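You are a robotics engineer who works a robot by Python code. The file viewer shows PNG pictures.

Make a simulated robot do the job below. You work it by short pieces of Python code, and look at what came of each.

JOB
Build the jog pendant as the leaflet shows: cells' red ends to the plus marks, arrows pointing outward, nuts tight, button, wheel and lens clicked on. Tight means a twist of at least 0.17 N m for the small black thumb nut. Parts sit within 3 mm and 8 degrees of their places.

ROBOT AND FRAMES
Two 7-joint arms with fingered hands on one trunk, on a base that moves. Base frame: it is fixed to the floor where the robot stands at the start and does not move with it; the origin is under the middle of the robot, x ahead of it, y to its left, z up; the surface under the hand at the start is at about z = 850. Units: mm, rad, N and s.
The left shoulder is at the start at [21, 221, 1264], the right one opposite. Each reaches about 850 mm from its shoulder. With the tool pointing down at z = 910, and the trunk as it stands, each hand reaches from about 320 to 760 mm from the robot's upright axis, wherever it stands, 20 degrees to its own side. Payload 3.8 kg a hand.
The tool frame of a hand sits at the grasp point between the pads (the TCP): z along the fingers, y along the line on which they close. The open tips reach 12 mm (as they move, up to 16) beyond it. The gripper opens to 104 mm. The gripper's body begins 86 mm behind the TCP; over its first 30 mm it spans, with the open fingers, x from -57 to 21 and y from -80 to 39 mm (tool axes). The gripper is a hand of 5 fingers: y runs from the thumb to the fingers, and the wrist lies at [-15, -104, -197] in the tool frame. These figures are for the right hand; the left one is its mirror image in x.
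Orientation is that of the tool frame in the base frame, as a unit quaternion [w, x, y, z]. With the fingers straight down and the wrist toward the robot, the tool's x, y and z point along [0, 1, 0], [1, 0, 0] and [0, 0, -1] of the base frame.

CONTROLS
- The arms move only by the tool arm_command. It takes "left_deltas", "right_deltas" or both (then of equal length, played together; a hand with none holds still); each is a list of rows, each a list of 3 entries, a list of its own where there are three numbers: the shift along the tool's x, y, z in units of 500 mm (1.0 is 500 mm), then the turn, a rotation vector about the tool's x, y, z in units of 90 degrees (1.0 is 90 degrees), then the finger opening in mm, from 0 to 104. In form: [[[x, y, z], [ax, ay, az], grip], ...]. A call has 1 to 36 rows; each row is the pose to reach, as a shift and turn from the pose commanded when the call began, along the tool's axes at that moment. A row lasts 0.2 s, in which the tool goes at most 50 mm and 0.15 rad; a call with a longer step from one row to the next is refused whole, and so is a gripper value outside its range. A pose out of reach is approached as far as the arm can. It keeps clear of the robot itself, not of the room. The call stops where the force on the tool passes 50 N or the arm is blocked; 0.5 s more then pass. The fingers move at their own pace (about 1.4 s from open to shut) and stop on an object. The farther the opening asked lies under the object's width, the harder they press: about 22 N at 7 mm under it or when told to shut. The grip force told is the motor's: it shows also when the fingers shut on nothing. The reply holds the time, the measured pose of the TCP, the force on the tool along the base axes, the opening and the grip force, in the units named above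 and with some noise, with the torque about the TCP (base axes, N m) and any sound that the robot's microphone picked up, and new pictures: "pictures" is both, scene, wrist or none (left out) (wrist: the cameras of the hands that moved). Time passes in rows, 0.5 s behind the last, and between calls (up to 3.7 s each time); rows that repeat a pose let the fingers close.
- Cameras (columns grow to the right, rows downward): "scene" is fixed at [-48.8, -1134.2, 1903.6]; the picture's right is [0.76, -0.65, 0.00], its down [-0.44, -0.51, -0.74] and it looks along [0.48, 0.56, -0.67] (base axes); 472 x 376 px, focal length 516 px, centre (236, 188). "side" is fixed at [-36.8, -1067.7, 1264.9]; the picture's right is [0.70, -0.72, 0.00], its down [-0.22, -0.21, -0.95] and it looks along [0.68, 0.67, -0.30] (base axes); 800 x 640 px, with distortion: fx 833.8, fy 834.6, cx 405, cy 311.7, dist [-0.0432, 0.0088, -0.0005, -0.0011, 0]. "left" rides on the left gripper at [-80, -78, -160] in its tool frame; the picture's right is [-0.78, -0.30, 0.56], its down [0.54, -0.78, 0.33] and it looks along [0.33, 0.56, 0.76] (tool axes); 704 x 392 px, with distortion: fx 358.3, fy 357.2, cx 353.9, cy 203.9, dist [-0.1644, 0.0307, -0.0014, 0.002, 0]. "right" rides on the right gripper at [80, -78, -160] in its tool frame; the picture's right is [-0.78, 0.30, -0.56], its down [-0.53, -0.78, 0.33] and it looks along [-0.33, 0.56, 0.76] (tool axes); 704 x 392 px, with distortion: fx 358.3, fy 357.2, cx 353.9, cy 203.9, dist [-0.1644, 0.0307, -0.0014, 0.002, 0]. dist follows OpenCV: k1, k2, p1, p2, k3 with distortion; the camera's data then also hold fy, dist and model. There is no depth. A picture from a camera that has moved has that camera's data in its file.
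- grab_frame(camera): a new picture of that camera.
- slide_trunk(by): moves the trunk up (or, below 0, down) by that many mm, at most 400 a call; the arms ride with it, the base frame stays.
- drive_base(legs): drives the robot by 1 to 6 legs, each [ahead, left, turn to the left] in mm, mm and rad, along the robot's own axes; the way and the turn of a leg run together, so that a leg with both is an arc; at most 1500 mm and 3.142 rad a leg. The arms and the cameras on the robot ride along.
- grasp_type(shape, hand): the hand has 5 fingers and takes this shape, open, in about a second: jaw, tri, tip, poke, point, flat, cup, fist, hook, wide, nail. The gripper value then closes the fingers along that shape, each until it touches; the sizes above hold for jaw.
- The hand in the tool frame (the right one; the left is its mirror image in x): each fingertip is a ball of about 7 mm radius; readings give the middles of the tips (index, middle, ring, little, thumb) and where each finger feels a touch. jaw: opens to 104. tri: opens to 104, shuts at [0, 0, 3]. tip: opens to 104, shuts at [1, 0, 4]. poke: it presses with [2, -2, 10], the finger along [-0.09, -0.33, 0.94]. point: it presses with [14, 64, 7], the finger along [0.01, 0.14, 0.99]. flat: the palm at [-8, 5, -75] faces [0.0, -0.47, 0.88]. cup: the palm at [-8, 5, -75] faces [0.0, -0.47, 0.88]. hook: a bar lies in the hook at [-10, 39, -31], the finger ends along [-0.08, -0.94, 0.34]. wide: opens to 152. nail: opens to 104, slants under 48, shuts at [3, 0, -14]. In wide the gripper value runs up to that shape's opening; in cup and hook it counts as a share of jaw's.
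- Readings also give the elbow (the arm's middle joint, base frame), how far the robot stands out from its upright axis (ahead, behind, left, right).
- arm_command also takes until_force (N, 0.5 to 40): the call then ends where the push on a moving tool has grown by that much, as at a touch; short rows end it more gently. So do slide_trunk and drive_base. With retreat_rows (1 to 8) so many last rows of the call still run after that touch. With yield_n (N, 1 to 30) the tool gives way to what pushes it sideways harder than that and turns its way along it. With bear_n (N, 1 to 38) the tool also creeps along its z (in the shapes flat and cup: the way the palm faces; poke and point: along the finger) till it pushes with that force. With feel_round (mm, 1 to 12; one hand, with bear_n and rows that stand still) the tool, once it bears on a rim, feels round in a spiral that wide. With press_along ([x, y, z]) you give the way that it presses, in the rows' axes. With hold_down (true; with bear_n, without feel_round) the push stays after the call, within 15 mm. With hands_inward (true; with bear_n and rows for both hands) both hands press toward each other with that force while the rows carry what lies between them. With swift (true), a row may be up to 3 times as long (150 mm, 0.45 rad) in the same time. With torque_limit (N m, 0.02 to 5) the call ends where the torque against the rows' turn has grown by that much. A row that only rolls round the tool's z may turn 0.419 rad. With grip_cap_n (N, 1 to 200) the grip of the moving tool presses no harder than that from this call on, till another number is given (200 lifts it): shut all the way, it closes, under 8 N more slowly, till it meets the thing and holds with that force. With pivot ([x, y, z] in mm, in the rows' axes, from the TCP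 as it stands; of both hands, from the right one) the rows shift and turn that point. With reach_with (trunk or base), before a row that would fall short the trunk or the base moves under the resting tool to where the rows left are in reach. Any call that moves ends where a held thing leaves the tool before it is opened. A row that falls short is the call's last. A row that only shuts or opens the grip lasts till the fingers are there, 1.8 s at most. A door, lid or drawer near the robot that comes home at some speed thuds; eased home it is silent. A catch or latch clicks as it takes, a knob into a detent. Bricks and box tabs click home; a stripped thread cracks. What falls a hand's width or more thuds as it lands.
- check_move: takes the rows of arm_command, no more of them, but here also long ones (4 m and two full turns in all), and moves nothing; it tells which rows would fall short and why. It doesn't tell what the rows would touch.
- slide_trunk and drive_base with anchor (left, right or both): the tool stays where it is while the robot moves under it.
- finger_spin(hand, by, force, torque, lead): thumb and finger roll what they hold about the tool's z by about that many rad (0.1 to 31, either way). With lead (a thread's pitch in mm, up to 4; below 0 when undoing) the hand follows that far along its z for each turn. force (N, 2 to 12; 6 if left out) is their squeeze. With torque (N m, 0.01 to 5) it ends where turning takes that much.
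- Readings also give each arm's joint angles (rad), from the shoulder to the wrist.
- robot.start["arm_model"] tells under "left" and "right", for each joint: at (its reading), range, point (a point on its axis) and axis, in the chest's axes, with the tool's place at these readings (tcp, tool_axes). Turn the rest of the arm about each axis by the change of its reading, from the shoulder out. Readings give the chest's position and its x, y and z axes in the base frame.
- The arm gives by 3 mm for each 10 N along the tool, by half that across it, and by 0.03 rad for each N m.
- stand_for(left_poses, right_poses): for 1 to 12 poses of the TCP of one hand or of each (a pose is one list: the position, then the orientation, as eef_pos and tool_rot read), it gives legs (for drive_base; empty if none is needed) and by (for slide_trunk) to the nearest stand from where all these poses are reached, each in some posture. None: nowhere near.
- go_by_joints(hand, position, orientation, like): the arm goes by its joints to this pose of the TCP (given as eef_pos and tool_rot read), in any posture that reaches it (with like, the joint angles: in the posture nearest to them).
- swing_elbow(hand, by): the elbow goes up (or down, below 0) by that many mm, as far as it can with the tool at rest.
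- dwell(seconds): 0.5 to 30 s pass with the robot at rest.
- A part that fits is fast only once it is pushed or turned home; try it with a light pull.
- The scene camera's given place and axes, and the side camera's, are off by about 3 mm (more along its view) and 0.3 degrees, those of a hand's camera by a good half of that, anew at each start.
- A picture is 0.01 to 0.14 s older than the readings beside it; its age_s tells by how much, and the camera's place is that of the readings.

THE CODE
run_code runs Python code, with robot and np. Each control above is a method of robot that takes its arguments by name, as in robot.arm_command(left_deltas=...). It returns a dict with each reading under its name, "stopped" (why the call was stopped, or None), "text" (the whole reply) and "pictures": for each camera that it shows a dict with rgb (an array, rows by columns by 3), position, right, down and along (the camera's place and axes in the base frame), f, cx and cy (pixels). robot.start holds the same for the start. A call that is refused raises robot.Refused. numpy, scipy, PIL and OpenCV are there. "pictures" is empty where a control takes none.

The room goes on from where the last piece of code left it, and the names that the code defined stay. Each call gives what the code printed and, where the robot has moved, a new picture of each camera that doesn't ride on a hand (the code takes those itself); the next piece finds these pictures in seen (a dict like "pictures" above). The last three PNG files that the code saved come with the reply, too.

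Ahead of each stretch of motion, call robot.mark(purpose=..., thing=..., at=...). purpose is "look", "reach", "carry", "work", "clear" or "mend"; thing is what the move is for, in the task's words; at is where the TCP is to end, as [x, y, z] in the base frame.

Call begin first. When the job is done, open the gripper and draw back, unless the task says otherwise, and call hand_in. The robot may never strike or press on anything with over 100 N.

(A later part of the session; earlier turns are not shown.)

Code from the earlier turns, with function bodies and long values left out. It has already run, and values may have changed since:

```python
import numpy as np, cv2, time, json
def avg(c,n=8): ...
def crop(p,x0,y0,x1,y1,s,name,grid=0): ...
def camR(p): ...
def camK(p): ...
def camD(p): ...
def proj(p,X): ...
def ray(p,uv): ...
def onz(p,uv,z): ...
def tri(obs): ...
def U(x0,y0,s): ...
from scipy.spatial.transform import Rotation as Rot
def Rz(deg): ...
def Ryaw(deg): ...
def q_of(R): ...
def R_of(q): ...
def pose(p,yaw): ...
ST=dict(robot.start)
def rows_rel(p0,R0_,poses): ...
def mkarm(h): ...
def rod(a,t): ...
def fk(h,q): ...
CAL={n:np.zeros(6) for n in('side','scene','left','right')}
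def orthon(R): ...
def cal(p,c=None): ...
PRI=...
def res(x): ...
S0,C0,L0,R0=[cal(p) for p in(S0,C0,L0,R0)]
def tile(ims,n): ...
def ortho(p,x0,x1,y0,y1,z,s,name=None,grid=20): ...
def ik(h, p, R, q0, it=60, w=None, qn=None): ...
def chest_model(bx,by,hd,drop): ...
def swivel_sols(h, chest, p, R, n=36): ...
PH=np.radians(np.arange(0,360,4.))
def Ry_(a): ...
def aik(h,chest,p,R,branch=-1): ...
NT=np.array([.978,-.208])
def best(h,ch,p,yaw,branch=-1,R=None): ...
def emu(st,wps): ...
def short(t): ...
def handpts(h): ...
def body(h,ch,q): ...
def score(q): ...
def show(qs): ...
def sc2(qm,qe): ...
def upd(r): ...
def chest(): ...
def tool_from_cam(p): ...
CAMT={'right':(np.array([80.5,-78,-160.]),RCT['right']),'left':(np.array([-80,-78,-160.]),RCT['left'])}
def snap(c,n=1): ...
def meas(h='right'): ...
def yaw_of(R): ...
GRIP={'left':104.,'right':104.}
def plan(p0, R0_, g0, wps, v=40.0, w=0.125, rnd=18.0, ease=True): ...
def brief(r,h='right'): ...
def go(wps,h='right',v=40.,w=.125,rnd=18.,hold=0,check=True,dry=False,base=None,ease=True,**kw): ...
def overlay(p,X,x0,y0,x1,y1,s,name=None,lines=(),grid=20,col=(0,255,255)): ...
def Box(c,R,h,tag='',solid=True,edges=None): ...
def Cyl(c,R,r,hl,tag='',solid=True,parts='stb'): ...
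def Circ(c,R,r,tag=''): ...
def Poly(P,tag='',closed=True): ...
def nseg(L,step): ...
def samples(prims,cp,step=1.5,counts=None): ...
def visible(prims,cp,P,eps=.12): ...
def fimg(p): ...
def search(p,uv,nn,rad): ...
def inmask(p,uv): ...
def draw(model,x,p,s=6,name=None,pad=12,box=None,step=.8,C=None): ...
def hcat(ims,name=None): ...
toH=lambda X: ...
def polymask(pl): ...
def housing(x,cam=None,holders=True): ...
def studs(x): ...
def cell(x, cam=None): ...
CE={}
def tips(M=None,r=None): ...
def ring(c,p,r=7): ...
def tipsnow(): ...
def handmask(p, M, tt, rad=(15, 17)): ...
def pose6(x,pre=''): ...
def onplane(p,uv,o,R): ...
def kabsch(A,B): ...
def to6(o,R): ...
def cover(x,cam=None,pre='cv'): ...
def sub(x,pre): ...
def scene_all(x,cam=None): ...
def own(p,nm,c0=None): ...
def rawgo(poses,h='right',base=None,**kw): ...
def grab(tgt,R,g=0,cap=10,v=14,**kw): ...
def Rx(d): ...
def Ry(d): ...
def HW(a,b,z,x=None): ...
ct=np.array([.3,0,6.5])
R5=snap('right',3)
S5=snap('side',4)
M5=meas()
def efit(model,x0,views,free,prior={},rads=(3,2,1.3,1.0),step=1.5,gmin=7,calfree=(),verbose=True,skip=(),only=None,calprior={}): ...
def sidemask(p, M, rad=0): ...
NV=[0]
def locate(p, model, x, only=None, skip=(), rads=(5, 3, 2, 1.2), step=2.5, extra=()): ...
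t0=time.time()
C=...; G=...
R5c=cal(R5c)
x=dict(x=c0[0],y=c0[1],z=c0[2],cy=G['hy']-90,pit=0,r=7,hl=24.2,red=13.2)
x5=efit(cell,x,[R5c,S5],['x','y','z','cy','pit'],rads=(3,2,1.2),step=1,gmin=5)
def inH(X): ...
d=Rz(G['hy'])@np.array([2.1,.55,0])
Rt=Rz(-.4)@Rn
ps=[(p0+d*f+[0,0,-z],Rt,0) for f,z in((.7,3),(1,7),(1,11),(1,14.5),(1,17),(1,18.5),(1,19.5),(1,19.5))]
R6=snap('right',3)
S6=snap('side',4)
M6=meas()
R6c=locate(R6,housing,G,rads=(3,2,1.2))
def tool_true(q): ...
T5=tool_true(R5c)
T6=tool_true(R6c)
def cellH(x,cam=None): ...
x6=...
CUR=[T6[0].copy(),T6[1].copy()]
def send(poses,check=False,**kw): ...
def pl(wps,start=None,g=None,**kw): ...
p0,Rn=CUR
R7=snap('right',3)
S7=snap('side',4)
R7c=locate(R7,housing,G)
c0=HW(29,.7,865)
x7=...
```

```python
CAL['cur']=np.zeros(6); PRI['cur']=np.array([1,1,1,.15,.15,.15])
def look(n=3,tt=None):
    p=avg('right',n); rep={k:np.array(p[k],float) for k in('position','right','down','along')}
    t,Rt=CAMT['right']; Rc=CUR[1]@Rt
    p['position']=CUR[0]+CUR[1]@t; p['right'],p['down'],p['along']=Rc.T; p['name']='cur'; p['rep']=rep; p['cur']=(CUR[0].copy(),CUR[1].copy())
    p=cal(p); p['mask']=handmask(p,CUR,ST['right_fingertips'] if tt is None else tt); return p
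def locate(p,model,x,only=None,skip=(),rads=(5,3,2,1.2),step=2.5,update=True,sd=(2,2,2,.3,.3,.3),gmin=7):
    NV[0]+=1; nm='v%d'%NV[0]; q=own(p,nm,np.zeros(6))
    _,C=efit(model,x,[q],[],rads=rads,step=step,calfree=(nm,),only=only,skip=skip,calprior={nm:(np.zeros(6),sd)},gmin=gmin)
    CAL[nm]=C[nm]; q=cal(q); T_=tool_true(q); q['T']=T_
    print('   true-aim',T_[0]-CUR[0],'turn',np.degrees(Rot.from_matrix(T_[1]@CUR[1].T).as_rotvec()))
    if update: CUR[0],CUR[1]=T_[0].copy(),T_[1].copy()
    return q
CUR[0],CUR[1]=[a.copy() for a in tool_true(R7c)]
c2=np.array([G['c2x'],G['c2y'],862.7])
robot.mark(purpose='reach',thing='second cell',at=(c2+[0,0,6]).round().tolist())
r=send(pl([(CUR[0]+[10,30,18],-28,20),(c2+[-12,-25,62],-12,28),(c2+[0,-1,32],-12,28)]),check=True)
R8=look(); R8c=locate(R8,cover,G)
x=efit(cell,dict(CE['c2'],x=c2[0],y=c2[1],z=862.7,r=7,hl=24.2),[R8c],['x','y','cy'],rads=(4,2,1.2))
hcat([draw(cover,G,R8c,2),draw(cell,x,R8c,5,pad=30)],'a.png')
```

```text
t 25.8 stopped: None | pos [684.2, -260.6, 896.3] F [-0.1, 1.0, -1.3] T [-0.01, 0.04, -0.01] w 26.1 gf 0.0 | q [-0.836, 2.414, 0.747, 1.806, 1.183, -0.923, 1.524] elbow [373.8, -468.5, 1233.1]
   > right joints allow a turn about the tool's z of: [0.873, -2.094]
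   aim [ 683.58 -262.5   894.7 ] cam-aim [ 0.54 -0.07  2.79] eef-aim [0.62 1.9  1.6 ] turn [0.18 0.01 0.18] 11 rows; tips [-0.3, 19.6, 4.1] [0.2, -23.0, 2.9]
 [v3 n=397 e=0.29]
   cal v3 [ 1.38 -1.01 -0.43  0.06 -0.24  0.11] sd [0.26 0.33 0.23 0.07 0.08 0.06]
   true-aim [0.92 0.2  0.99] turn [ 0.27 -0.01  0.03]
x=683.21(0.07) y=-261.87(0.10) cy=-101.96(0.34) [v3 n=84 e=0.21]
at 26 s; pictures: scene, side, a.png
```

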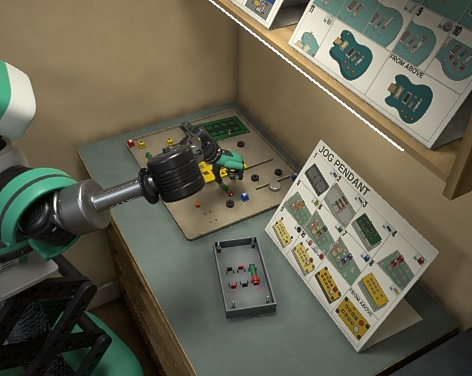

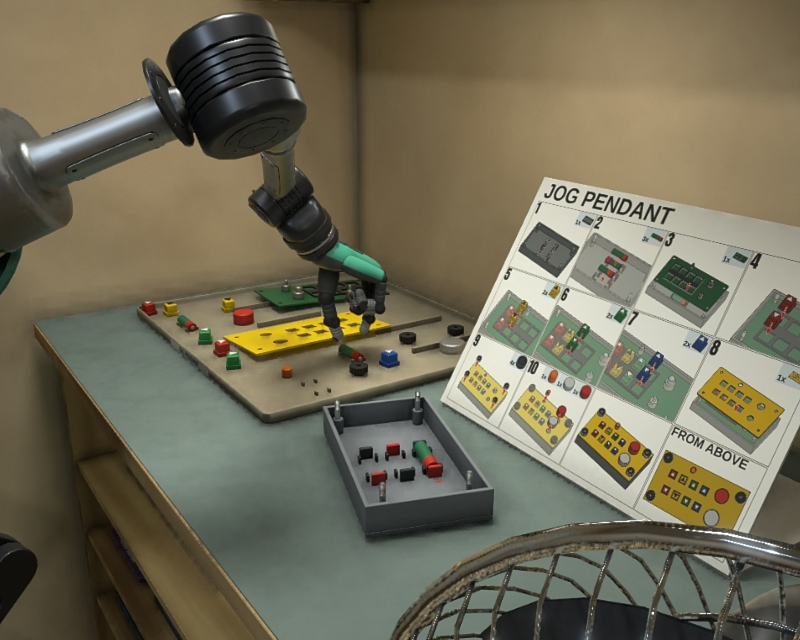

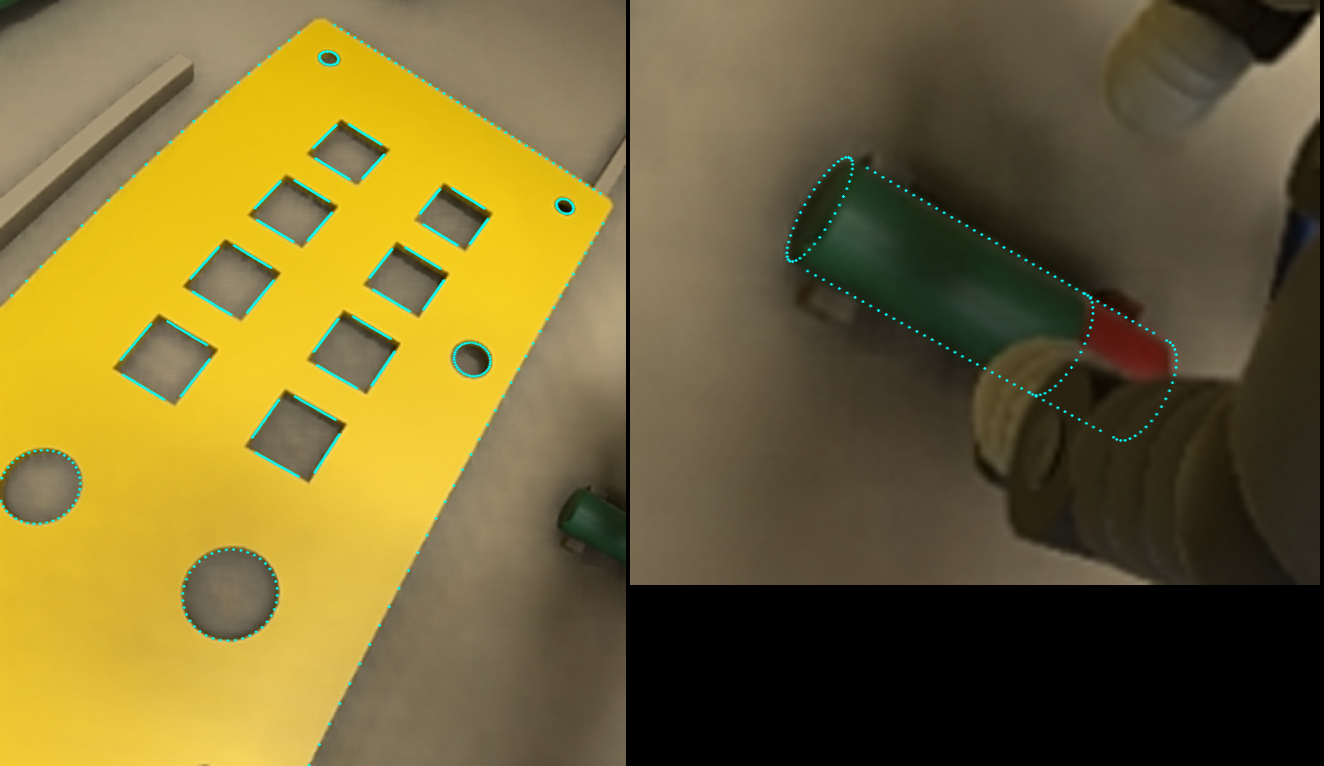

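```python
def grab(tgt,R,g=0,cap=10,v=14,**kw):
    R=Ryaw(R) if np.isscalar(R) else R
    ps=pl([(tgt,R,GRIP['right'])],v=v)
    return send(ps+[ps[-1],(tgt,R,g),(tgt,R,g)],grip_cap_n=cap,**kw)
c=np.array([x['x'],x['y'],862.7])+Rz(x['cy'])@[.75,0,0]; yw=x['cy']+90
r=grab(c-Ryaw(yw)@[.6,0,6.3],yw)
ct=np.array([.6,0,6.3]); Rp=Ryaw(G['hy'])@Rx(18); hov=HW(-29,0,885)-Rp@ct
p0,Rn=CUR
robot.mark(purpose='carry',thing='second cell to the near holder',at=(HW(-29,0,866)-Rp@ct).round().tolist())
if 6<r['right_grip_force'] and r['right_grip_width']>3:
    r=send(pl([(p0+[0,0,32],Rn,0),(p0+[-30,-35,62],-15,0),(hov+[24,26,42],Rp,0),(hov+[0,0,22],Rp,0),(hov,Rp,0)],v=38,rnd=12),check=True)
    TC=[[.8,13,3.8],0,0,0,[.4,-13,2.7]]
    R9=look(tt=TC); S9=snap('side',4); R9c=locate(R9,housing,G)
    c0=CUR[0]+CUR[1]@(ct+[.75,0,0]); x9=efit(cellH,dict(x5,x=c0[0],y=c0[1],z=c0[2],pit=0,cy=G['hy']-90),[R9c,S9],['x','y','z','cy','pit'],rads=(3,2,1.2),step=1,gmin=5,skip=('occ',))
    print(inH([x9['x'],x9['y'],x9['z']]),CUR[1].T@(np.array([x9['x'],x9['y'],x9['z']])-CUR[0]))
    hcat([draw(cell,x9,R9c,5,pad=30),draw(cell,x9,S9,8,pad=35)],'a.png')
```

```text
t 28.5 stopped: None | pos [681.4, -262.0, 870.4] F [0.2, -0.1, 0.0] T [0.0, 0.02, -0.01] w 8.7 gf 10.0 | q [-0.883, 2.424, 0.726, 1.806, 1.115, -0.895, 1.588] elbow [380.2, -469.6, 1224.5]
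   > right_mean force: [-0.35, 0.18, 0.25]
   > right_touch: [[1.1, 7.0, 5.3], -, -, -, [-0.6, -4.6, 4.6]]
   > right joints allow a turn about the tool's z of: [0.698, -0.698]
   aim [ 682.93 -263.19  869.  ] cam-aim [ 0.19 -0.93  0.91] eef-aim [-1.53  1.19  1.4 ] turn [ 0.19 -0.02 -0.03] 7 rows; tips [1.0, 10.8, 3.8] [-0.3, -10.4, 2.9]
t 31.4 stopped: None | pos [479.2, -518.6, 893.0] F [-0.7, -0.5, 0.1] T [-0.01, 0.0, 0.0] w 7.2 gf 10.4 | q [-0.387, 1.077, 0.749, 2.147, 1.033, -1.677, 0.794] elbow [130.7, -580.7, 1011.9]
   > right_touch: [[1.0, 7.1, 5.1], -, -, -, [0.1, -4.3, 5.0]]
   > right joints allow a turn about the tool's z of: [2.793, -2.269]
   aim [ 480.16 -519.4   890.99] cam-aim [-0.49  1.   -0.05] eef-aim [-0.96  0.8   2.01] turn [0.06 0.02 0.23] 12 rows; tips [1.0, 10.8, 3.8] [-0.3, -10.4, 2.9]
 [v4 n=602 e=0.19]
   cal v4 [-0.24  1.17 -1.37 -0.02  0.07 -0.24] sd [0.4  0.36 0.1  0.09 0.1  0.05]
   true-aim [-1.36  0.43  1.21] turn [-0.09  0.12  0.2 ]
x=478.72(0.09) y=-517.78(0.12) z=884.52(0.17) cy=-120.46(0.26) pit=-0.81(0.51) [v4 n=81 e=0.38] [side n=145 e=0.18]
[-29.12   0.05 884.52] [1.   1.73 7.51]
at 31 s; pictures: scene, side, a.png
```

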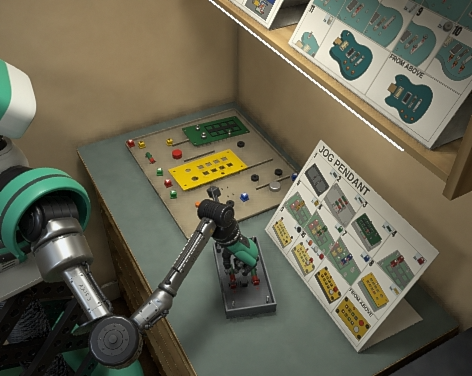

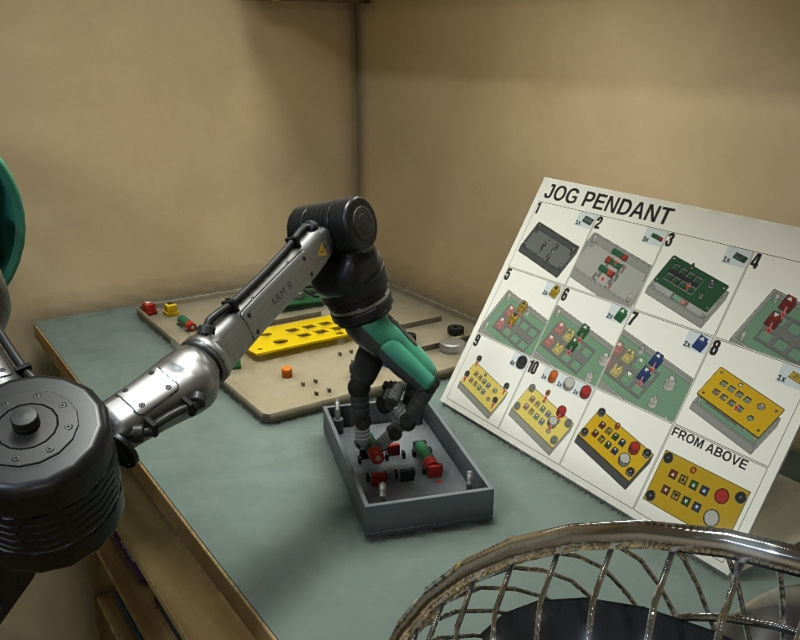

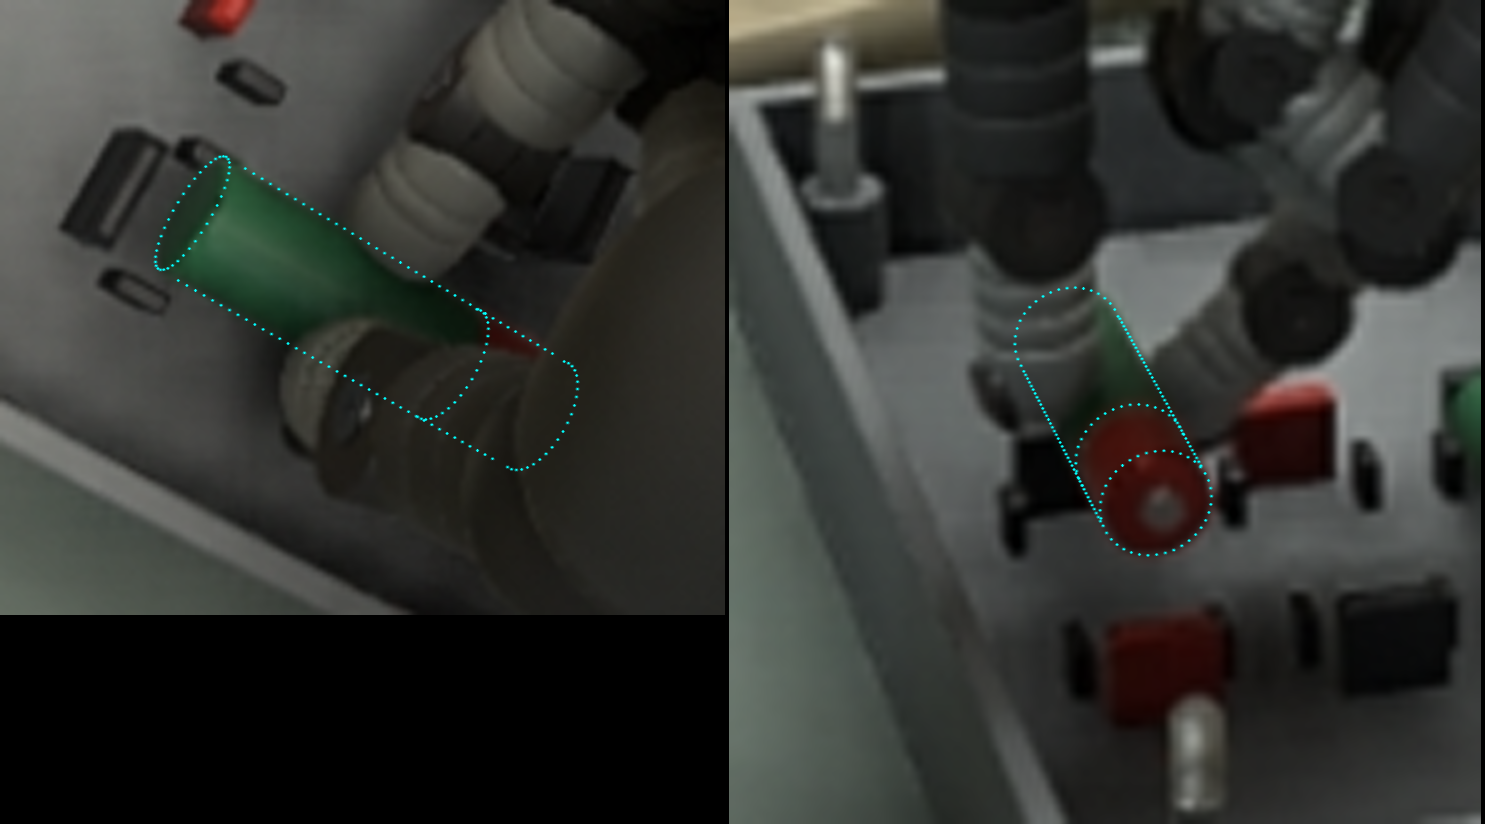

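```python
p0,Rn=CUR; d=Rz(G['hy'])@np.array([.1,.35,0]); Rt=Rz(-.3)@Rn
r=send([(p0+d*f+[0,0,-z],Rt,0) for f,z in((.7,3),(1,7),(1,11),(1,14),(1,16),(1,17.5),(1,19),(1,19))],until_force=2.5)
R10=look(tt=TC); S10=snap('side',4); T9=R9c['T']; R10c=locate(R10,housing,G)
c0=np.array([x9['x'],x9['y'],x9['z']])+CUR[0]-T9[0]; print(inH(c0))
hcat([crop(R10c,280,210,400,320,6,'tmp_.jpg'),crop(S10,335,420,425,510,7,'tmp_.jpg')],'a.png')
```

```text
t 33.2 stopped: None | pos [479.2, -517.2, 873.4] F [0.3, 0.0, 0.2] T [-0.01, 0.03, 0.01] w 7.3 gf 10.3 | q [-0.401, 1.061, 0.707, 2.142, 0.997, -1.634, 0.805] elbow [128.0, -579.3, 1007.5]
   > right_touch: [[1.2, 6.6, 5.3], -, -, -, [-0.1, -4.6, 5.5]]
   > right joints allow a turn about the tool's z of: [2.793, -2.443]
   aim [ 479.07 -518.72  873.2 ] cam-aim [ 0.17 -0.   -0.89] eef-aim [0.13 1.52 0.2 ] turn [-0.02 -0.07 -0.25] 8 rows; tips [1.0, 10.8, 3.8] [1.1, -9.4, 3.7]
 [v5 n=590 e=0.18]
   cal v5 [-0.37 -0.25  0.34 -0.07 -0.01  0.16] sd [0.35 0.3  0.09 0.08 0.1  0.05]
   true-aim [ 0.07  0.33 -0.49] turn [ 0.03 -0.01 -0.17]
[-29.13   0.72 865.03]
at 33 s; pictures: scene, side, a.png
```

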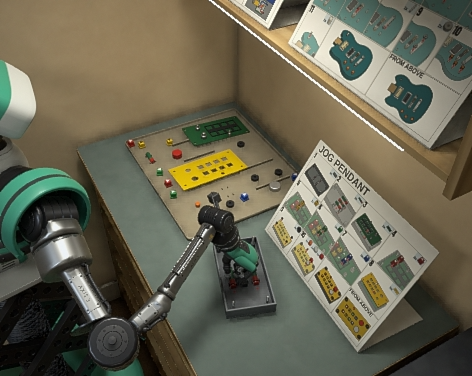

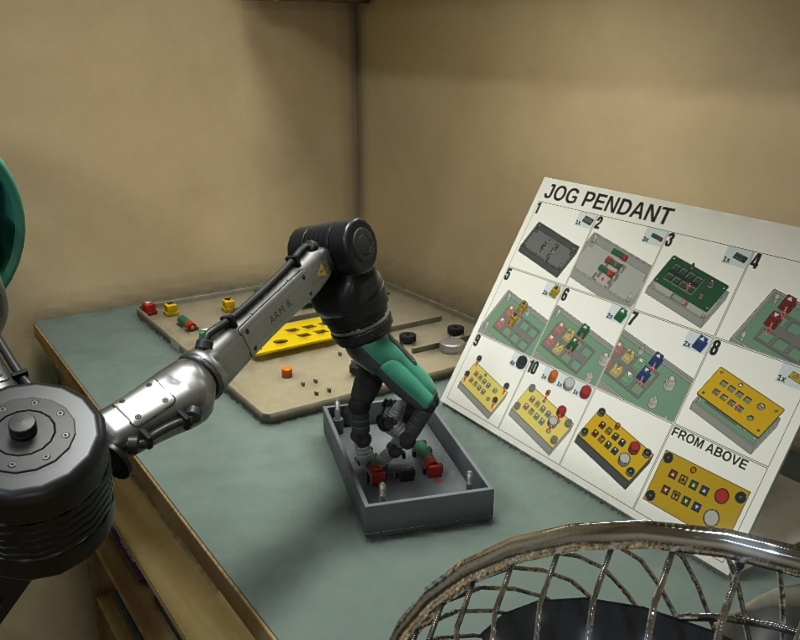

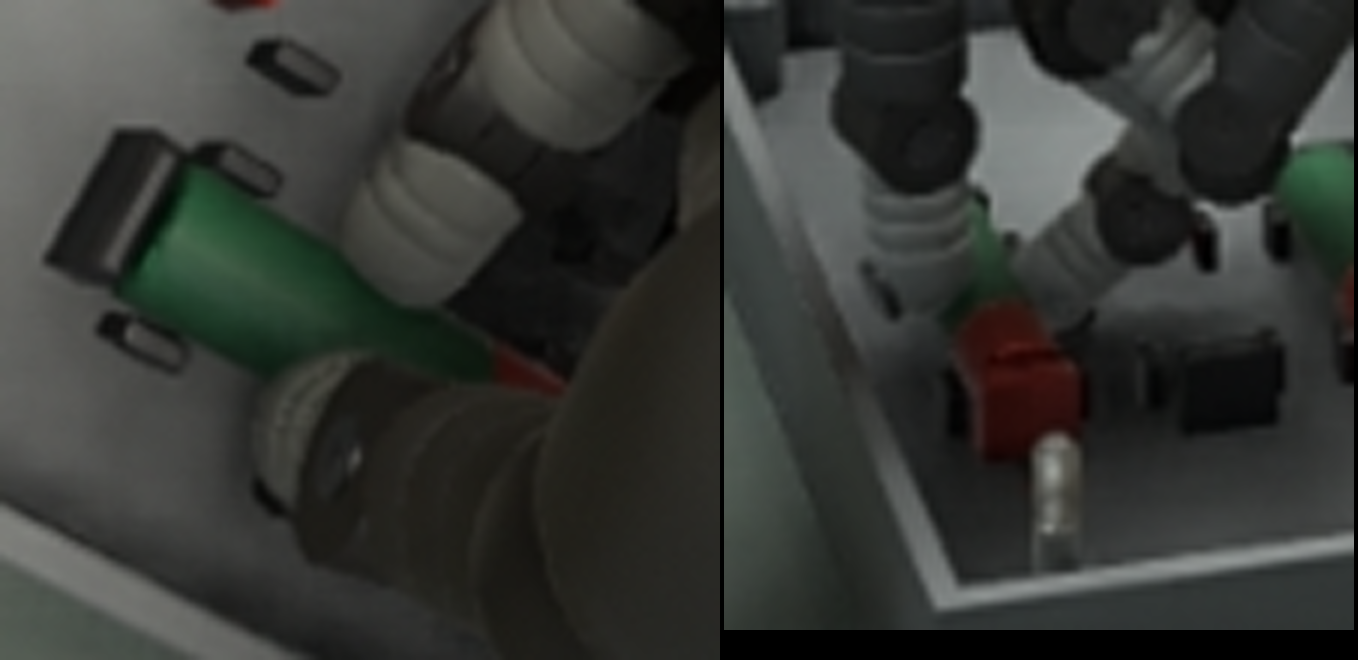

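```python
def dry(wps):
    ps=[(np.array(p,float),Ryaw(R) if np.isscalar(R) else R,30) for p,R,*_ in wps]
    print(short(robot.check_move(right_deltas=rows_rel(CUR[0],CUR[1],ps))['text']))
p0,Rn=CUR; up=-Rn[:,2]; c3=np.array([G['c3x'],G['c3y'],862.7])
way=[(p0+up*22,Rn,19),(p0+up*22+[8,25,32],Ryaw(-29)@Rx(14),22),(c3+[-14,-50,62],-12,28),(c3+[0,-1,32],-12,28)]
Hm=HW(0,0,872)
dry(way+[(c3+[0,0,6],-12),(c3+[0,0,60],-12),([570,-200,935],45),([530,-420,935],110),(Hm+[0,0,50],149),(Hm,149),(Hm+[0,0,50],149)])
robot.mark(purpose='clear',thing='second cell',at=(p0+up*22).round().tolist())
ps=pl(way,g=19,v=44,rnd=10)
robot.mark(purpose='reach',thing='third cell',at=(c3+[0,0,6]).round().tolist())
r=send([(p0,Rn,19),(p0,Rn,19),(p0+up*7,Rn,19)]+ps,check=True)
R11=look()
x=efit(cell,dict(CE['c3'],x=c3[0],y=c3[1],z=862.7,r=7,hl=24.2),[R11],['x','y','cy'],rads=(5,3,2,1.2))
draw(cell,x,R11,2,'a.png',box=[0,0,704,392]); crop(snap('side',4),335,420,465,510,7,'b.png')
```

```text
right hand would fall short: row 9, 10, 11 (row 9: joint 2, 7 at its end (1 is at the shoulder); short by 8.0 mm and 0.436 rad; another posture of the arm reaches the last pose; with reach_with the robot looks for a place from which the rows are in reach)
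18 rows: right hand would fall short: row 15, 16, 17, 18 (row 15: joint 1, 2 at its end (1 is at the shoulder); short by 39.0 mm and 0.035 rad; another posture of the arm reaches the last pose; with reach_with the robot looks for a place from which the rows are in reach)
Traceback (most recent call last):
  File "code43", line 12, in <module>
    r=send([(p0,Rn,19),(p0,Rn,19),(p0+up*7,Rn,19)]+ps,check=True)
  File "code39", line 17, in send
    if not c['text'].startswith('every row'): print(len(rows),'rows:',short(c['text'])); raise RuntimeError('not in reach')
                                                                                         ^^^^^^^^^^^^^^^^^^^^^^^^^^^^^^^^^^
RuntimeError: not in reach
at 33 s; pictures: scene, side
```

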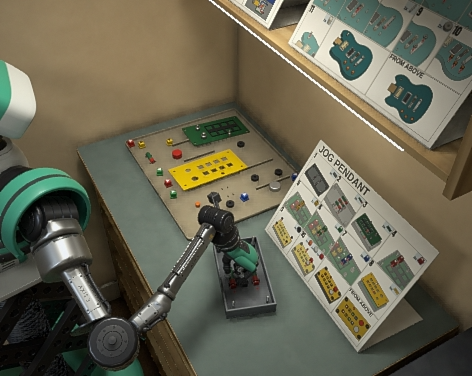

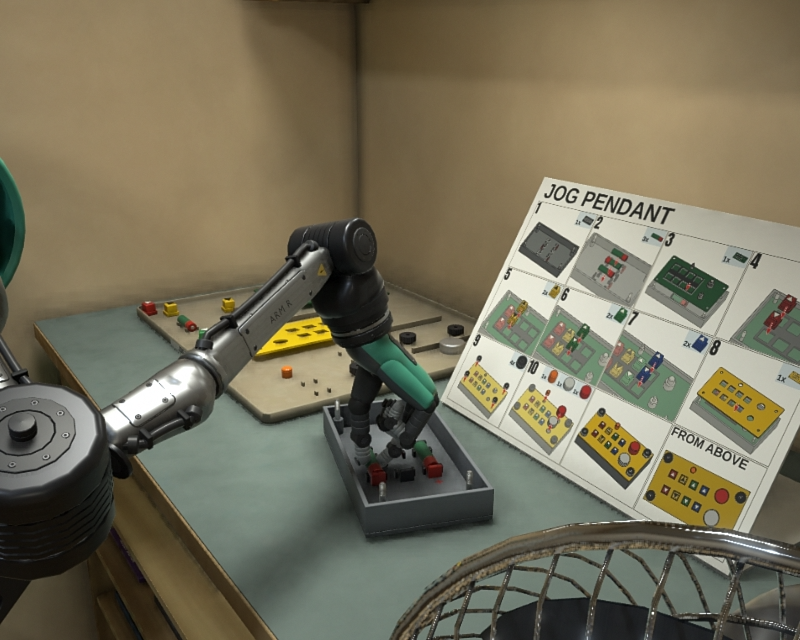

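```python
def dry(wps):
    ps=[(np.array(p,float),Ryaw(R) if np.isscalar(R) else R,30) for p,R,*_ in wps]
    t=short(robot.check_move(right_deltas=rows_rel(CUR[0],CUR[1],ps))['text']); return t.replace('right hand would fall short: ','').replace('; with reach_with the robot looks for a place from which the rows are in reach','').replace(' (1 is at the shoulder)','')
tail=[(c3+[0,0,6],-12),(c3+[0,0,60],-12),([570,-200,935],45),([530,-420,935],110),(Hm+[0,0,50],149),(Hm,149),(Hm+[0,0,50],149)]
pre=[(p0,Rn,19),(p0,Rn,19),(p0+up*7,Rn,19)]
for xm,ym,zm,yw in [(540,-300,925,-15),(600,-350,925,-15),(650,-330,925,-12),(600,-330,925,10),(560,-330,925,25),(650,-250,925,10),(600,-330,960,-12),(700,-300,930,-12)]:
    way=[(p0+up*22,Rn,19),(p0+up*22+[14,22,32],Ryaw(-29)@Rx(14),22),([xm,ym,zm],yw,25),(c3+[0,-50,62],-12,28),(c3+[0,-1,32],-12,28)]
    ps=pre+pl(way,g=19,v=44,rnd=20)
    print(xm,ym,zm,yw,len(ps),dry(ps),'||',dry(ps+tail))
```

```text
540 -300 925 -15 18 every row is in reach || row 23, 24, 25 (row 23: joint 2, 7 at its end; short by 8.0 mm and 0.436 rad; another posture of the arm reaches the last pose)
600 -350 925 -15 19 every row is in reach || row 24, 25, 26 (row 24: joint 2, 7 at its end; short by 7.0 mm and 0.436 rad; another posture of the arm reaches the last pose)
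650 -330 925 -12 19 every row is in reach || row 24, 25, 26 (row 24: joint 2, 7 at its end; short by 7.0 mm and 0.436 rad; another posture of the arm reaches the last pose)
600 -330 925 10 20 every row is in reach || row 25, 26, 27 (row 25: joint 2, 7 at its end; short by 8.0 mm and 0.436 rad; another posture of the arm reaches the last pose)
560 -330 925 25 22 every row is in reach || row 27, 28, 29 (row 27: joint 2, 7 at its end; short by 8.0 mm and 0.436 rad; another posture of the arm reaches the last pose)
650 -250 925 10 19 every row is in reach || row 24, 25, 26 (row 24: joint 2, 7 at its end; short by 7.0 mm and 0.436 rad; another posture of the arm reaches the last pose)
600 -330 960 -12 19 every row is in reach || row 24, 25, 26 (row 24: joint 2, 7 at its end; short by 7.0 mm and 0.436 rad; another posture of the arm reaches the last pose)
700 -300 930 -12 20 every row is in reach || row 25, 26, 27 (row 25: joint 2, 7 at its end; short by 8.0 mm and 0.436 rad; another posture of the arm reaches the last pose)
at 33 s; pictures: scene, side
```

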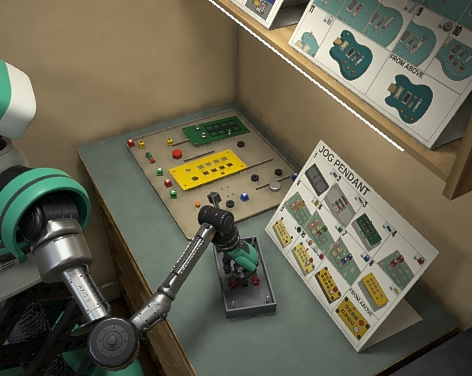

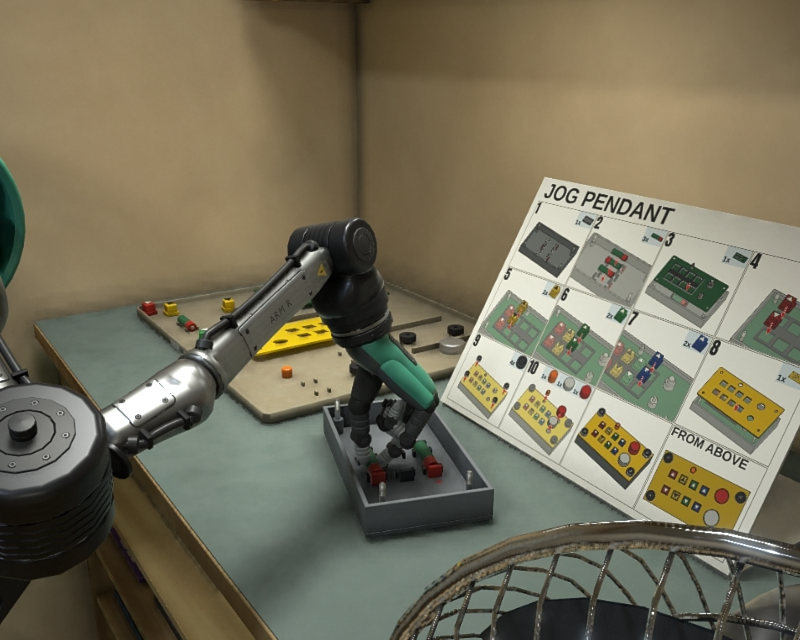

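```python
def table(p,R,ch=None,branches=(-1,1),every=3,mn=0):
    ch=ch or chest(); R=Ryaw(R) if np.isscalar(R) else R
    for b in branches:
        r_=aik('right',ch,p,R,b)
        if r_ is None: print('out of reach'); return
        o,el=r_
        for i in range(0,len(PH),every):
            for k in(0,1):
                if o[k][1][i]>mn: print(' br',b,'sw',int(round(np.degrees(PH[i]))),'m %.2f'%o[k][1][i],o[k][0][i],'elbow',el[i].round())
print('H149'); table(Hm,149)
print('c3 -12'); table(c3+[0,0,6],-12,branches=(-1,))
print('c3 168'); table(c3+[0,0,6],168,branches=(-1,))
```

```text
H149
 br -1 sw 96 m 0.07 [ 1.66  1.33 -1.65  1.34  1.98 -1.93 -2.45] elbow [ 275. -577. 1119.]
 br -1 sw 108 m 0.18 [ 2.14  1.27 -2.28  1.34  2.14 -1.82 -2.52] elbow [ 282. -573. 1153.]
 br -1 sw 108 m 0.15 [-1.    1.87  0.86  1.34  2.14 -1.82 -2.52] elbow [ 282. -573. 1153.]
 br -1 sw 120 m 0.28 [-0.75  1.98  0.47  1.34  2.29 -1.73 -2.59] elbow [ 293. -563. 1185.]
 br -1 sw 132 m 0.32 [-0.65  2.1   0.22  1.34  2.45 -1.64 -2.68] elbow [ 306. -546. 1214.]
 br -1 sw 144 m 0.22 [-0.61  2.24  0.04  1.34  2.62 -1.57 -2.78] elbow [ 322. -525. 1237.]
 br -1 sw 156 m 0.07 [-0.62  2.38 -0.12  1.34  2.79 -1.52 -2.89] elbow [ 339. -500. 1255.]
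 br -1 sw 204 m 0.07 [ 2.29  0.26  2.49  1.34 -2.78 -1.52  2.91] elbow [ 409. -381. 1255.]
 br -1 sw 216 m 0.21 [ 2.2   0.16  2.35  1.34 -2.61 -1.57  2.8 ] elbow [ 423. -353. 1237.]
 br -1 sw 228 m 0.31 [ 2.09  0.07  2.21  1.34 -2.44 -1.64  2.7 ] elbow [ 434. -329. 1214.]
 br -1 sw 240 m 0.28 [ 1.98 -0.01  2.05  1.34 -2.28 -1.73  2.61] elbow [ 441. -310. 1185.]
 br -1 sw 252 m 0.18 [ 1.85 -0.06  1.89  1.34 -2.13 -1.83  2.53] elbow [ 445. -296. 1153.]
 br -1 sw 264 m 0.07 [ 1.72 -0.09  1.72  1.34 -1.98 -1.94  2.47] elbow [ 446. -287. 1119.]
 br 1 sw 96 m 0.07 [ 1.66  1.33 -1.65  1.34 -1.16  1.93  0.69] elbow [ 275. -577. 1119.]
 br 1 sw 108 m 0.18 [ 2.14  1.27 -2.28  1.34 -1.01  1.82  0.63] elbow [ 282. -573. 1153.]
 br 1 sw 108 m 0.15 [-1.    1.87  0.86  1.34 -1.01  1.82  0.63] elbow [ 282. -573. 1153.]
 br 1 sw 120 m 0.28 [-0.75  1.98  0.47  1.34 -0.85  1.73  0.55] elbow [ 293. -563. 1185.]
 br 1 sw 132 m 0.37 [-0.65  2.1   0.22  1.34 -0.69  1.64  0.46] elbow [ 306. -546. 1214.]
 br 1 sw 144 m 0.33 [-0.61  2.24  0.04  1.34 -0.53  1.57  0.36] elbow [ 322. -525. 1237.]
 br 1 sw 156 m 0.19 [-0.62  2.38 -0.12  1.34 -0.35  1.52  0.25] elbow [ 339. -500. 1255.]
 br 1 sw 168 m 0.05 [-0.66  2.51 -0.25  1.34 -0.18  1.48  0.13] elbow [ 357. -471. 1265.]
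 br 1 sw 204 m 0.07 [ 2.29  0.26  2.49  1.34  0.36  1.52 -0.23] elbow [ 409. -381. 1255.]
 br 1 sw 216 m 0.21 [ 2.2   0.16  2.35  1.34  0.54  1.57 -0.35] elbow [ 423. -353. 1237.]
 br 1 sw 228 m 0.36 [ 2.09  0.07  2.21  1.34  0.7   1.64 -0.45] elbow [ 434. -329. 1214.]
 br 1 sw 240 m 0.28 [ 1.98 -0.01  2.05  1.34  0.86  1.73 -0.53] elbow [ 441. -310. 1185.]
 br 1 sw 252 m 0.18 [ 1.85 -0.06  1.89  1.34  1.02  1.83 -0.61] elbow [ 445. -296. 1153.]
 br 1 sw 264 m 0.07 [ 1.72 -0.09  1.72  1.34  1.17  1.94 -0.67] elbow [ 446. -287. 1119.]
c3 -12
 br -1 sw 0 m 0.04 [ 0.64 -0.37 -0.6   1.58 -0.54 -1.76  0.77] elbow [ 287. -178.  903.]
 br -1 sw 12 m 0.16 [ 0.74 -0.24 -0.71  1.58 -0.35 -1.82  0.9 ] elbow [ 317. -207.  907.]
 br -1 sw 24 m 0.15 [ 0.85 -0.13 -0.83  1.58 -0.16 -1.85  1.04] elbow [ 346. -234.  920.]
 br -1 sw 36 m 0.14 [ 0.98 -0.03 -0.96  1.58  0.03 -1.86  1.19] elbow [ 373. -258.  941.]
 br -1 sw 48 m 0.16 [ 1.11  0.05 -1.1   1.58  0.23 -1.84  1.34] elbow [ 397. -277.  968.]
 br -1 sw 60 m 0.21 [ 1.26  0.11 -1.25  1.58  0.42 -1.8   1.47] elbow [ 417. -292. 1001.]
 br -1 sw 72 m 0.28 [ 1.41  0.15 -1.41  1.58  0.6  -1.73  1.6 ] elbow [ 433. -300. 1039.]
 br -1 sw 84 m 0.37 [ 1.57  0.16 -1.57  1.58  0.77 -1.64  1.71] elbow [ 443. -302. 1079.]
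 br -1 sw 96 m 0.47 [ 1.73  0.15 -1.74  1.58  0.92 -1.54  1.8 ] elbow [ 447. -299. 1121.]
 br -1 sw 108 m 0.51 [ 1.88  0.11 -1.9   1.58  1.07 -1.42  1.88] elbow [ 444. -289. 1161.]
 br -1 sw 120 m 0.45 [ 2.02  0.05 -2.05  1.58  1.21 -1.29  1.94] elbow [ 436. -273. 1199.]
 br -1 sw 132 m 0.37 [ 2.16 -0.03 -2.19  1.58  1.35 -1.15  1.98] elbow [ 422. -253. 1232.]
 br -1 sw 144 m 0.25 [ 2.28 -0.13 -2.31  1.58  1.5  -1.01  2.  ] elbow [ 403. -228. 1260.]
 br -1 sw 156 m 0.13 [ 2.39 -0.24 -2.43  1.58  1.66 -0.87  2.  ] elbow [ 379. -201. 1280.]
 br -1 sw 168 m 0.02 [ 2.49 -0.37 -2.54  1.58  1.83 -0.74  1.97] elbow [ 353. -172. 1293.]
c3 168
out of reach
at 33 s; pictures: none, as the robot has not moved
```

```python
def chest_model(bx,by,hd,drop):
    Rc=Rz(hd)@Rot.from_euler('y',0.04+drop*0.00097).as_matrix()
    return np.array([bx,by,0])+Rz(hd)@np.array([-19.5+.28*drop+.0002*drop**2,0,1264.8-1.04*drop]),Rc
print(chest(),chest_model(77.5,-95,5,130))
def good(ch,p,R,ks=(0,),mn=.1):
    r_=aik('right',ch,p,Ryaw(R) if np.isscalar(R) else R,-1)
    if r_ is None: return 'far'
    o,el=r_; out=[]
    for k in ks:
        m=np.where(((el[:,2]>950)|(el[:,:2]@NT<310))&(PH<np.radians(180)),o[k][1],-1); i=np.where(m>mn)[0]
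        out.append('%d-%d(%.2f,j2 %.2f)'%(np.degrees(PH[i[0]]),np.degrees(PH[i[-1]]),m.max(),o[k][0][m.argmax(),1]) if len(i) else '-')
    return '/'.join(out)
for b in[(77.5,-95,5),(77.5,-95,-5),(77.5,-95,-12),(65,-160,0),(65,-160,-10),(55,-220,0),(55,-220,-10),(40,-300,-5)]:
    for drop in(40,90,130,180):
        ch=chest_model(*b,drop)
        print(b,drop,'H149',good(ch,Hm+[0,0,15],149,(0,1)),'| H-31',good(ch,HW(0,30,890),-31),'| c3',good(ch,c3+[0,0,6],-12),'| cov',good(ch,[700,-145,863],78),'| R1',good(ch,[588,119,868],84),'| Y1',good(ch,[612,91,868],-10))
```

```text
(array([  94.9,  -94. , 1134.3]), array([[ 0.98, -0.09,  0.16],
       [ 0.09,  1.  ,  0.01],
       [-0.16,  0.  ,  0.99]])) (array([  97.7 ,  -93.23, 1129.6 ]), array([[ 0.98, -0.09,  0.16],
       [ 0.09,  1.  ,  0.01],
       [-0.17,  0.  ,  0.99]]))
(77.5, -95, 5) 40 H149 92-124(0.31,j2 1.12)/- | H-31 0-96(0.40,j2 0.02) | c3 4-144(0.51,j2 0.11) | cov 0-124(0.45,j2 0.07) | R1 12-128(0.36,j2 -0.05) | Y1 32-119(0.21,j2 -0.19)
(77.5, -95, 5) 90 H149 100-116(0.24,j2 1.22)/116-152(0.31,j2 2.11) | H-31 0-88(0.29,j2 0.06) | c3 24-152(0.53,j2 0.12) | cov 0-124(0.68,j2 0.39) | R1 12-132(0.44,j2 0.04) | Y1 28-132(0.27,j2 -0.13)
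(77.5, -95, 5) 130 H149 104-108(0.16,j2 1.28)/104-152(0.33,j2 2.12) | H-31 0-84(0.22,j2 0.51) | c3 44-160(0.53,j2 0.13) | cov 20-128(0.82,j2 0.58) | R1 12-136(0.49,j2 0.09) | Y1 28-140(0.30,j2 -0.10)
(77.5, -95, 5) 180 H149 -/112-152(0.30,j2 2.20) | H-31 36-80(0.16,j2 0.81) | c3 68-168(0.53,j2 0.13) | cov 48-128(0.92,j2 0.69) | R1 48-136(0.53,j2 0.13) | Y1 48-144(0.32,j2 -0.08)
(77.5, -95, -5) 40 H149 96-132(0.27,j2 0.75)/- | H-31 0-108(0.52,j2 0.40) | c3 24-124(0.28,j2 -0.13) | cov far | R1 - | Y1 -
(77.5, -95, -5) 90 H149 100-128(0.25,j2 0.87)/144-144(0.11,j2 2.46) | H-31 0-100(0.40,j2 0.62) | c3 24-132(0.31,j2 -0.09) | cov 0-124(0.32,j2 -0.07) | R1 59-104(0.12,j2 -0.28) | Y1 -
(77.5, -95, -5) 130 H149 108-124(0.20,j2 0.91)/119-144(0.24,j2 2.33) | H-31 0-92(0.33,j2 0.79) | c3 36-140(0.33,j2 -0.07) | cov 0-124(0.52,j2 0.12) | R1 48-124(0.19,j2 -0.21) | Y1 -
(77.5, -95, -5) 180 H149 116-116(0.13,j2 0.97)/116-144(0.23,j2 2.32) | H-31 36-88(0.26,j2 1.04) | c3 52-148(0.34,j2 -0.06) | cov 32-124(0.68,j2 0.30) | R1 44-132(0.23,j2 -0.17) | Y1 -
(77.5, -95, -12) 40 H149 104-136(0.18,j2 0.48)/- | H-31 0-116(0.62,j2 0.75) | c3 59-84(0.11,j2 -0.29) | cov far | R1 far | Y1 far
(77.5, -95, -12) 90 H149 108-132(0.22,j2 0.60)/- | H-31 0-112(0.50,j2 0.85) | c3 48-104(0.15,j2 -0.25) | cov far | R1 - | Y1 -
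(77.5, -95, -12) 130 H149 112-128(0.19,j2 0.68)/- | H-31 0-104(0.42,j2 0.94) | c3 52-112(0.17,j2 -0.23) | cov 4-124(0.19,j2 -0.20) | R1 - | Y1 -
(77.5, -95, -12) 180 H149 119-124(0.14,j2 0.72)/119-128(0.14,j2 2.42) | H-31 32-100(0.35,j2 1.11) | c3 56-124(0.18,j2 -0.23) | cov 4-124(0.43,j2 0.04) | R1 - | Y1 -
(65, -160, 0) 40 H149 84-128(0.36,j2 0.89)/- | H-31 0-108(0.41,j2 0.01) | c3 59-88(0.11,j2 -0.29) | cov far | R1 far | Y1 far
(65, -160, 0) 90 H149 92-124(0.31,j2 0.97)/128-144(0.20,j2 2.35) | H-31 0-100(0.30,j2 0.03) | c3 44-112(0.17,j2 -0.23) | cov 0-124(0.28,j2 -0.12) | R1 far | Y1 far
(65, -160, 0) 130 H149 96-119(0.25,j2 1.04)/112-144(0.32,j2 2.25) | H-31 0-92(0.22,j2 0.77) | c3 44-124(0.20,j2 -0.20) | cov 0-124(0.49,j2 0.09) | R1 - | Y1 -
(65, -160, 0) 180 H149 104-112(0.17,j2 1.07)/104-144(0.31,j2 2.24) | H-31 64-88(0.16,j2 1.15) | c3 48-132(0.22,j2 -0.18) | cov 28-128(0.65,j2 0.27) | R1 - | Y1 -
(65, -160, -10) 40 H149 88-136(0.31,j2 0.52)/- | H-31 0-119(0.56,j2 0.83) | c3 - | cov far | R1 far | Y1 far
(65, -160, -10) 90 H149 96-132(0.29,j2 0.62)/- | H-31 0-116(0.44,j2 0.92) | c3 - | cov far | R1 far | Y1 far
(65, -160, -10) 130 H149 100-128(0.25,j2 0.69)/- | H-31 0-112(0.36,j2 1.01) | c3 - | cov far | R1 far | Y1 far
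(65, -160, -10) 180 H149 108-124(0.21,j2 0.74)/108-124(0.18,j2 2.37) | H-31 64-108(0.29,j2 1.09) | c3 - | cov 16-124(0.24,j2 -0.15) | R1 far | Y1 far
(55, -220, 0) 40 H149 80-128(0.42,j2 0.81)/- | H-31 0-112(0.41,j2 0.07) | c3 far | cov far | R1 far | Y1 far
(55, -220, 0) 90 H149 84-124(0.36,j2 0.91)/128-136(0.15,j2 2.39) | H-31 0-108(0.29,j2 0.85) | c3 - | cov far | R1 far | Y1 far
(55, -220, 0) 130 H149 88-119(0.32,j2 0.95)/112-140(0.27,j2 2.29) | H-31 0-104(0.22,j2 1.00) | c3 - | cov 0-124(0.17,j2 -0.23) | R1 far | Y1 far
(55, -220, 0) 180 H149 96-116(0.26,j2 0.99)/100-140(0.33,j2 2.23) | H-31 64-100(0.15,j2 1.15) | c3 - | cov 0-128(0.42,j2 0.02) | R1 far | Y1 far
(55, -220, -10) 40 H149 80-136(0.35,j2 0.47)/- | H-31 0-124(0.56,j2 0.89) | c3 far | cov far | R1 far | Y1 far
(55, -220, -10) 90 H149 88-132(0.34,j2 0.56)/- | H-31 0-119(0.44,j2 0.94) | c3 far | cov far | R1 far | Y1 far
(55, -220, -10) 130 H149 92-132(0.32,j2 0.61)/- | H-31 0-119(0.37,j2 1.00) | c3 far | cov far | R1 far | Y1 far
(55, -220, -10) 180 H149 100-128(0.27,j2 0.66)/112-116(0.13,j2 2.43) | H-31 64-119(0.30,j2 1.05) | c3 - | cov far | R1 far | Y1 far
(40, -300, -5) 40 H149 72-136(0.44,j2 0.50)/- | H-31 0-128(0.56,j2 0.82) | c3 far | cov far | R1 far | Y1 far
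(40, -300, -5) 90 H149 76-132(0.42,j2 0.58)/- | H-31 0-128(0.44,j2 0.88) | c3 far | cov far | R1 far | Y1 far
(40, -300, -5) 130 H149 80-132(0.40,j2 0.63)/- | H-31 0-128(0.36,j2 0.91) | c3 far | cov far | R1 far | Y1 far
(40, -300, -5) 180 H149 88-128(0.35,j2 0.68)/108-116(0.13,j2 2.44) | H-31 72-132(0.30,j2 0.93) | c3 far | cov far | R1 far | Y1 far
at 33 s; pictures: none, as the robot has not moved
```

```python
robot.mark(purpose='clear',thing='second cell',at=(p0+up*16+[0,0,70]).round().tolist())
r=send([(p0,Rn,19),(p0,Rn,19),(p0+up*6,Rn,19),(p0+up*16,Rn,19)])
def trunk(by,**kw):
    r=upd(robot.slide_trunk(by=by,**kw)); brief(r); p,R=meas(); e=np.array(r['right_eef_pos'])
    ex=CUR[0]+[0,0,0 if kw.get('anchor') in('right','both') else by]
    print('   chest',r['chest position'],'travel',r['trunk travel left (down, up)'],'cam-exp',p-ex,'eef-exp',e-ex,'| left',r['left_eef_pos'],r['left_joint angles'],r['left_force'])
    CUR[0]=(p+e+ex)/3 if np.linalg.norm((p+e)/2-ex)<4 else (p+e)/2
    if np.degrees(Rot.from_matrix(R@CUR[1].T).magnitude())>.6: CUR[1]=R
    return r
r=trunk(70)
Rv=look(); Sv=snap('side',4); Rvc=locate(Rv,housing,G)
c0=HW(-29,.7,865); x7=efit(cellH,dict(x5,x=c0[0],y=c0[1],z=c0[2],pit=0,cy=G['hy']-90),[Rvc,Sv],['x','y','z','cy','pit'],rads=(2,1.2),step=1,gmin=5,skip=('occ',)); print(inH([x7['x'],x7['y'],x7['z']]))
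for xm,ym,zm,yw in [(540,-300,945,-15),(600,-300,940,-12)]:
    way=[([xm,ym,zm],yw,25),(c3+[0,-40,60],-12,28),(c3+[0,-1,32],-12,28)]
    ps=pl(way,v=44,rnd=20)
    print(xm,ym,zm,yw,len(ps),dry(ps),'||',dry(ps+tail))
```

```text
t 35.3 stopped: None | pos [483.6, -518.9, 887.9] F [-0.3, -0.2, 1.0] T [0.03, -0.04, 0.0] w 18.3 gf 0.0 | q [-0.375, 1.087, 0.723, 2.128, 1.026, -1.662, 0.801] elbow [132.9, -580.4, 1014.5]
   > right joints allow a turn about the tool's z of: [2.793, -2.269]
   aim [ 483.4  -520.92  887.92] cam-aim [-0.21 -0.33 -1.25] eef-aim [ 0.2   2.02 -0.02] turn [ 0.12 -0.05  0.05] 4 rows; tips [0.9, 17.0, 4.4] [-0.1, -17.8, 4.1]
t 36.7 stopped: None | pos [483.6, -520.5, 956.9] F [0.0, -0.4, -0.3] T [0.04, -0.01, -0.03] w 16.6 gf 0.1 | q [-0.098, 0.937, 0.496, 2.054, 0.848, -1.806, 0.691] elbow [148.9, -554.8, 1038.4]
   chest [72.2, -96.5, 1205.7] travel [-277.0, 179.0] cam-exp [ 0.87 -0.25 -0.72] eef-exp [ 0.2   0.42 -1.02] | left [257.0, 119.3, 696.4] [-0.951, 0.241, -0.044, 2.286, -0.038, -0.834, 1.717] [-0.5, 0.4, 0.2]
 [v6 n=800 e=0.21]
   cal v6 [ 0.45 -0.64  1.06 -0.15 -0.08 -0.04] sd [0.6  0.55 0.14 0.11 0.12 0.05]
   true-aim [ 0.21 -0.62 -0.76] turn [ 0.07  0.15 -0.02]
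x=479.90(0.07) y=-516.81(0.10) z=865.14(0.17) cy=-120.94(0.27) pit=1.84(0.47) [v6 n=144 e=0.17] [side n=138 e=0.34]
[-28.6    1.49 865.14]
540 -300 945 -15 14 every row is in reach || row 19, 20, 21 (row 19: joint 2, 5, 7 at its end; short by 7.0 mm and 0.384 rad; another posture of the arm reaches the last pose)
600 -300 940 -12 15 every row is in reach || row 20, 21, 22 (row 20: joint 2, 5, 7 at its end; short by 7.0 mm and 0.384 rad; another posture of the arm reaches the last pose)
at 37 s; pictures: scene, side
```

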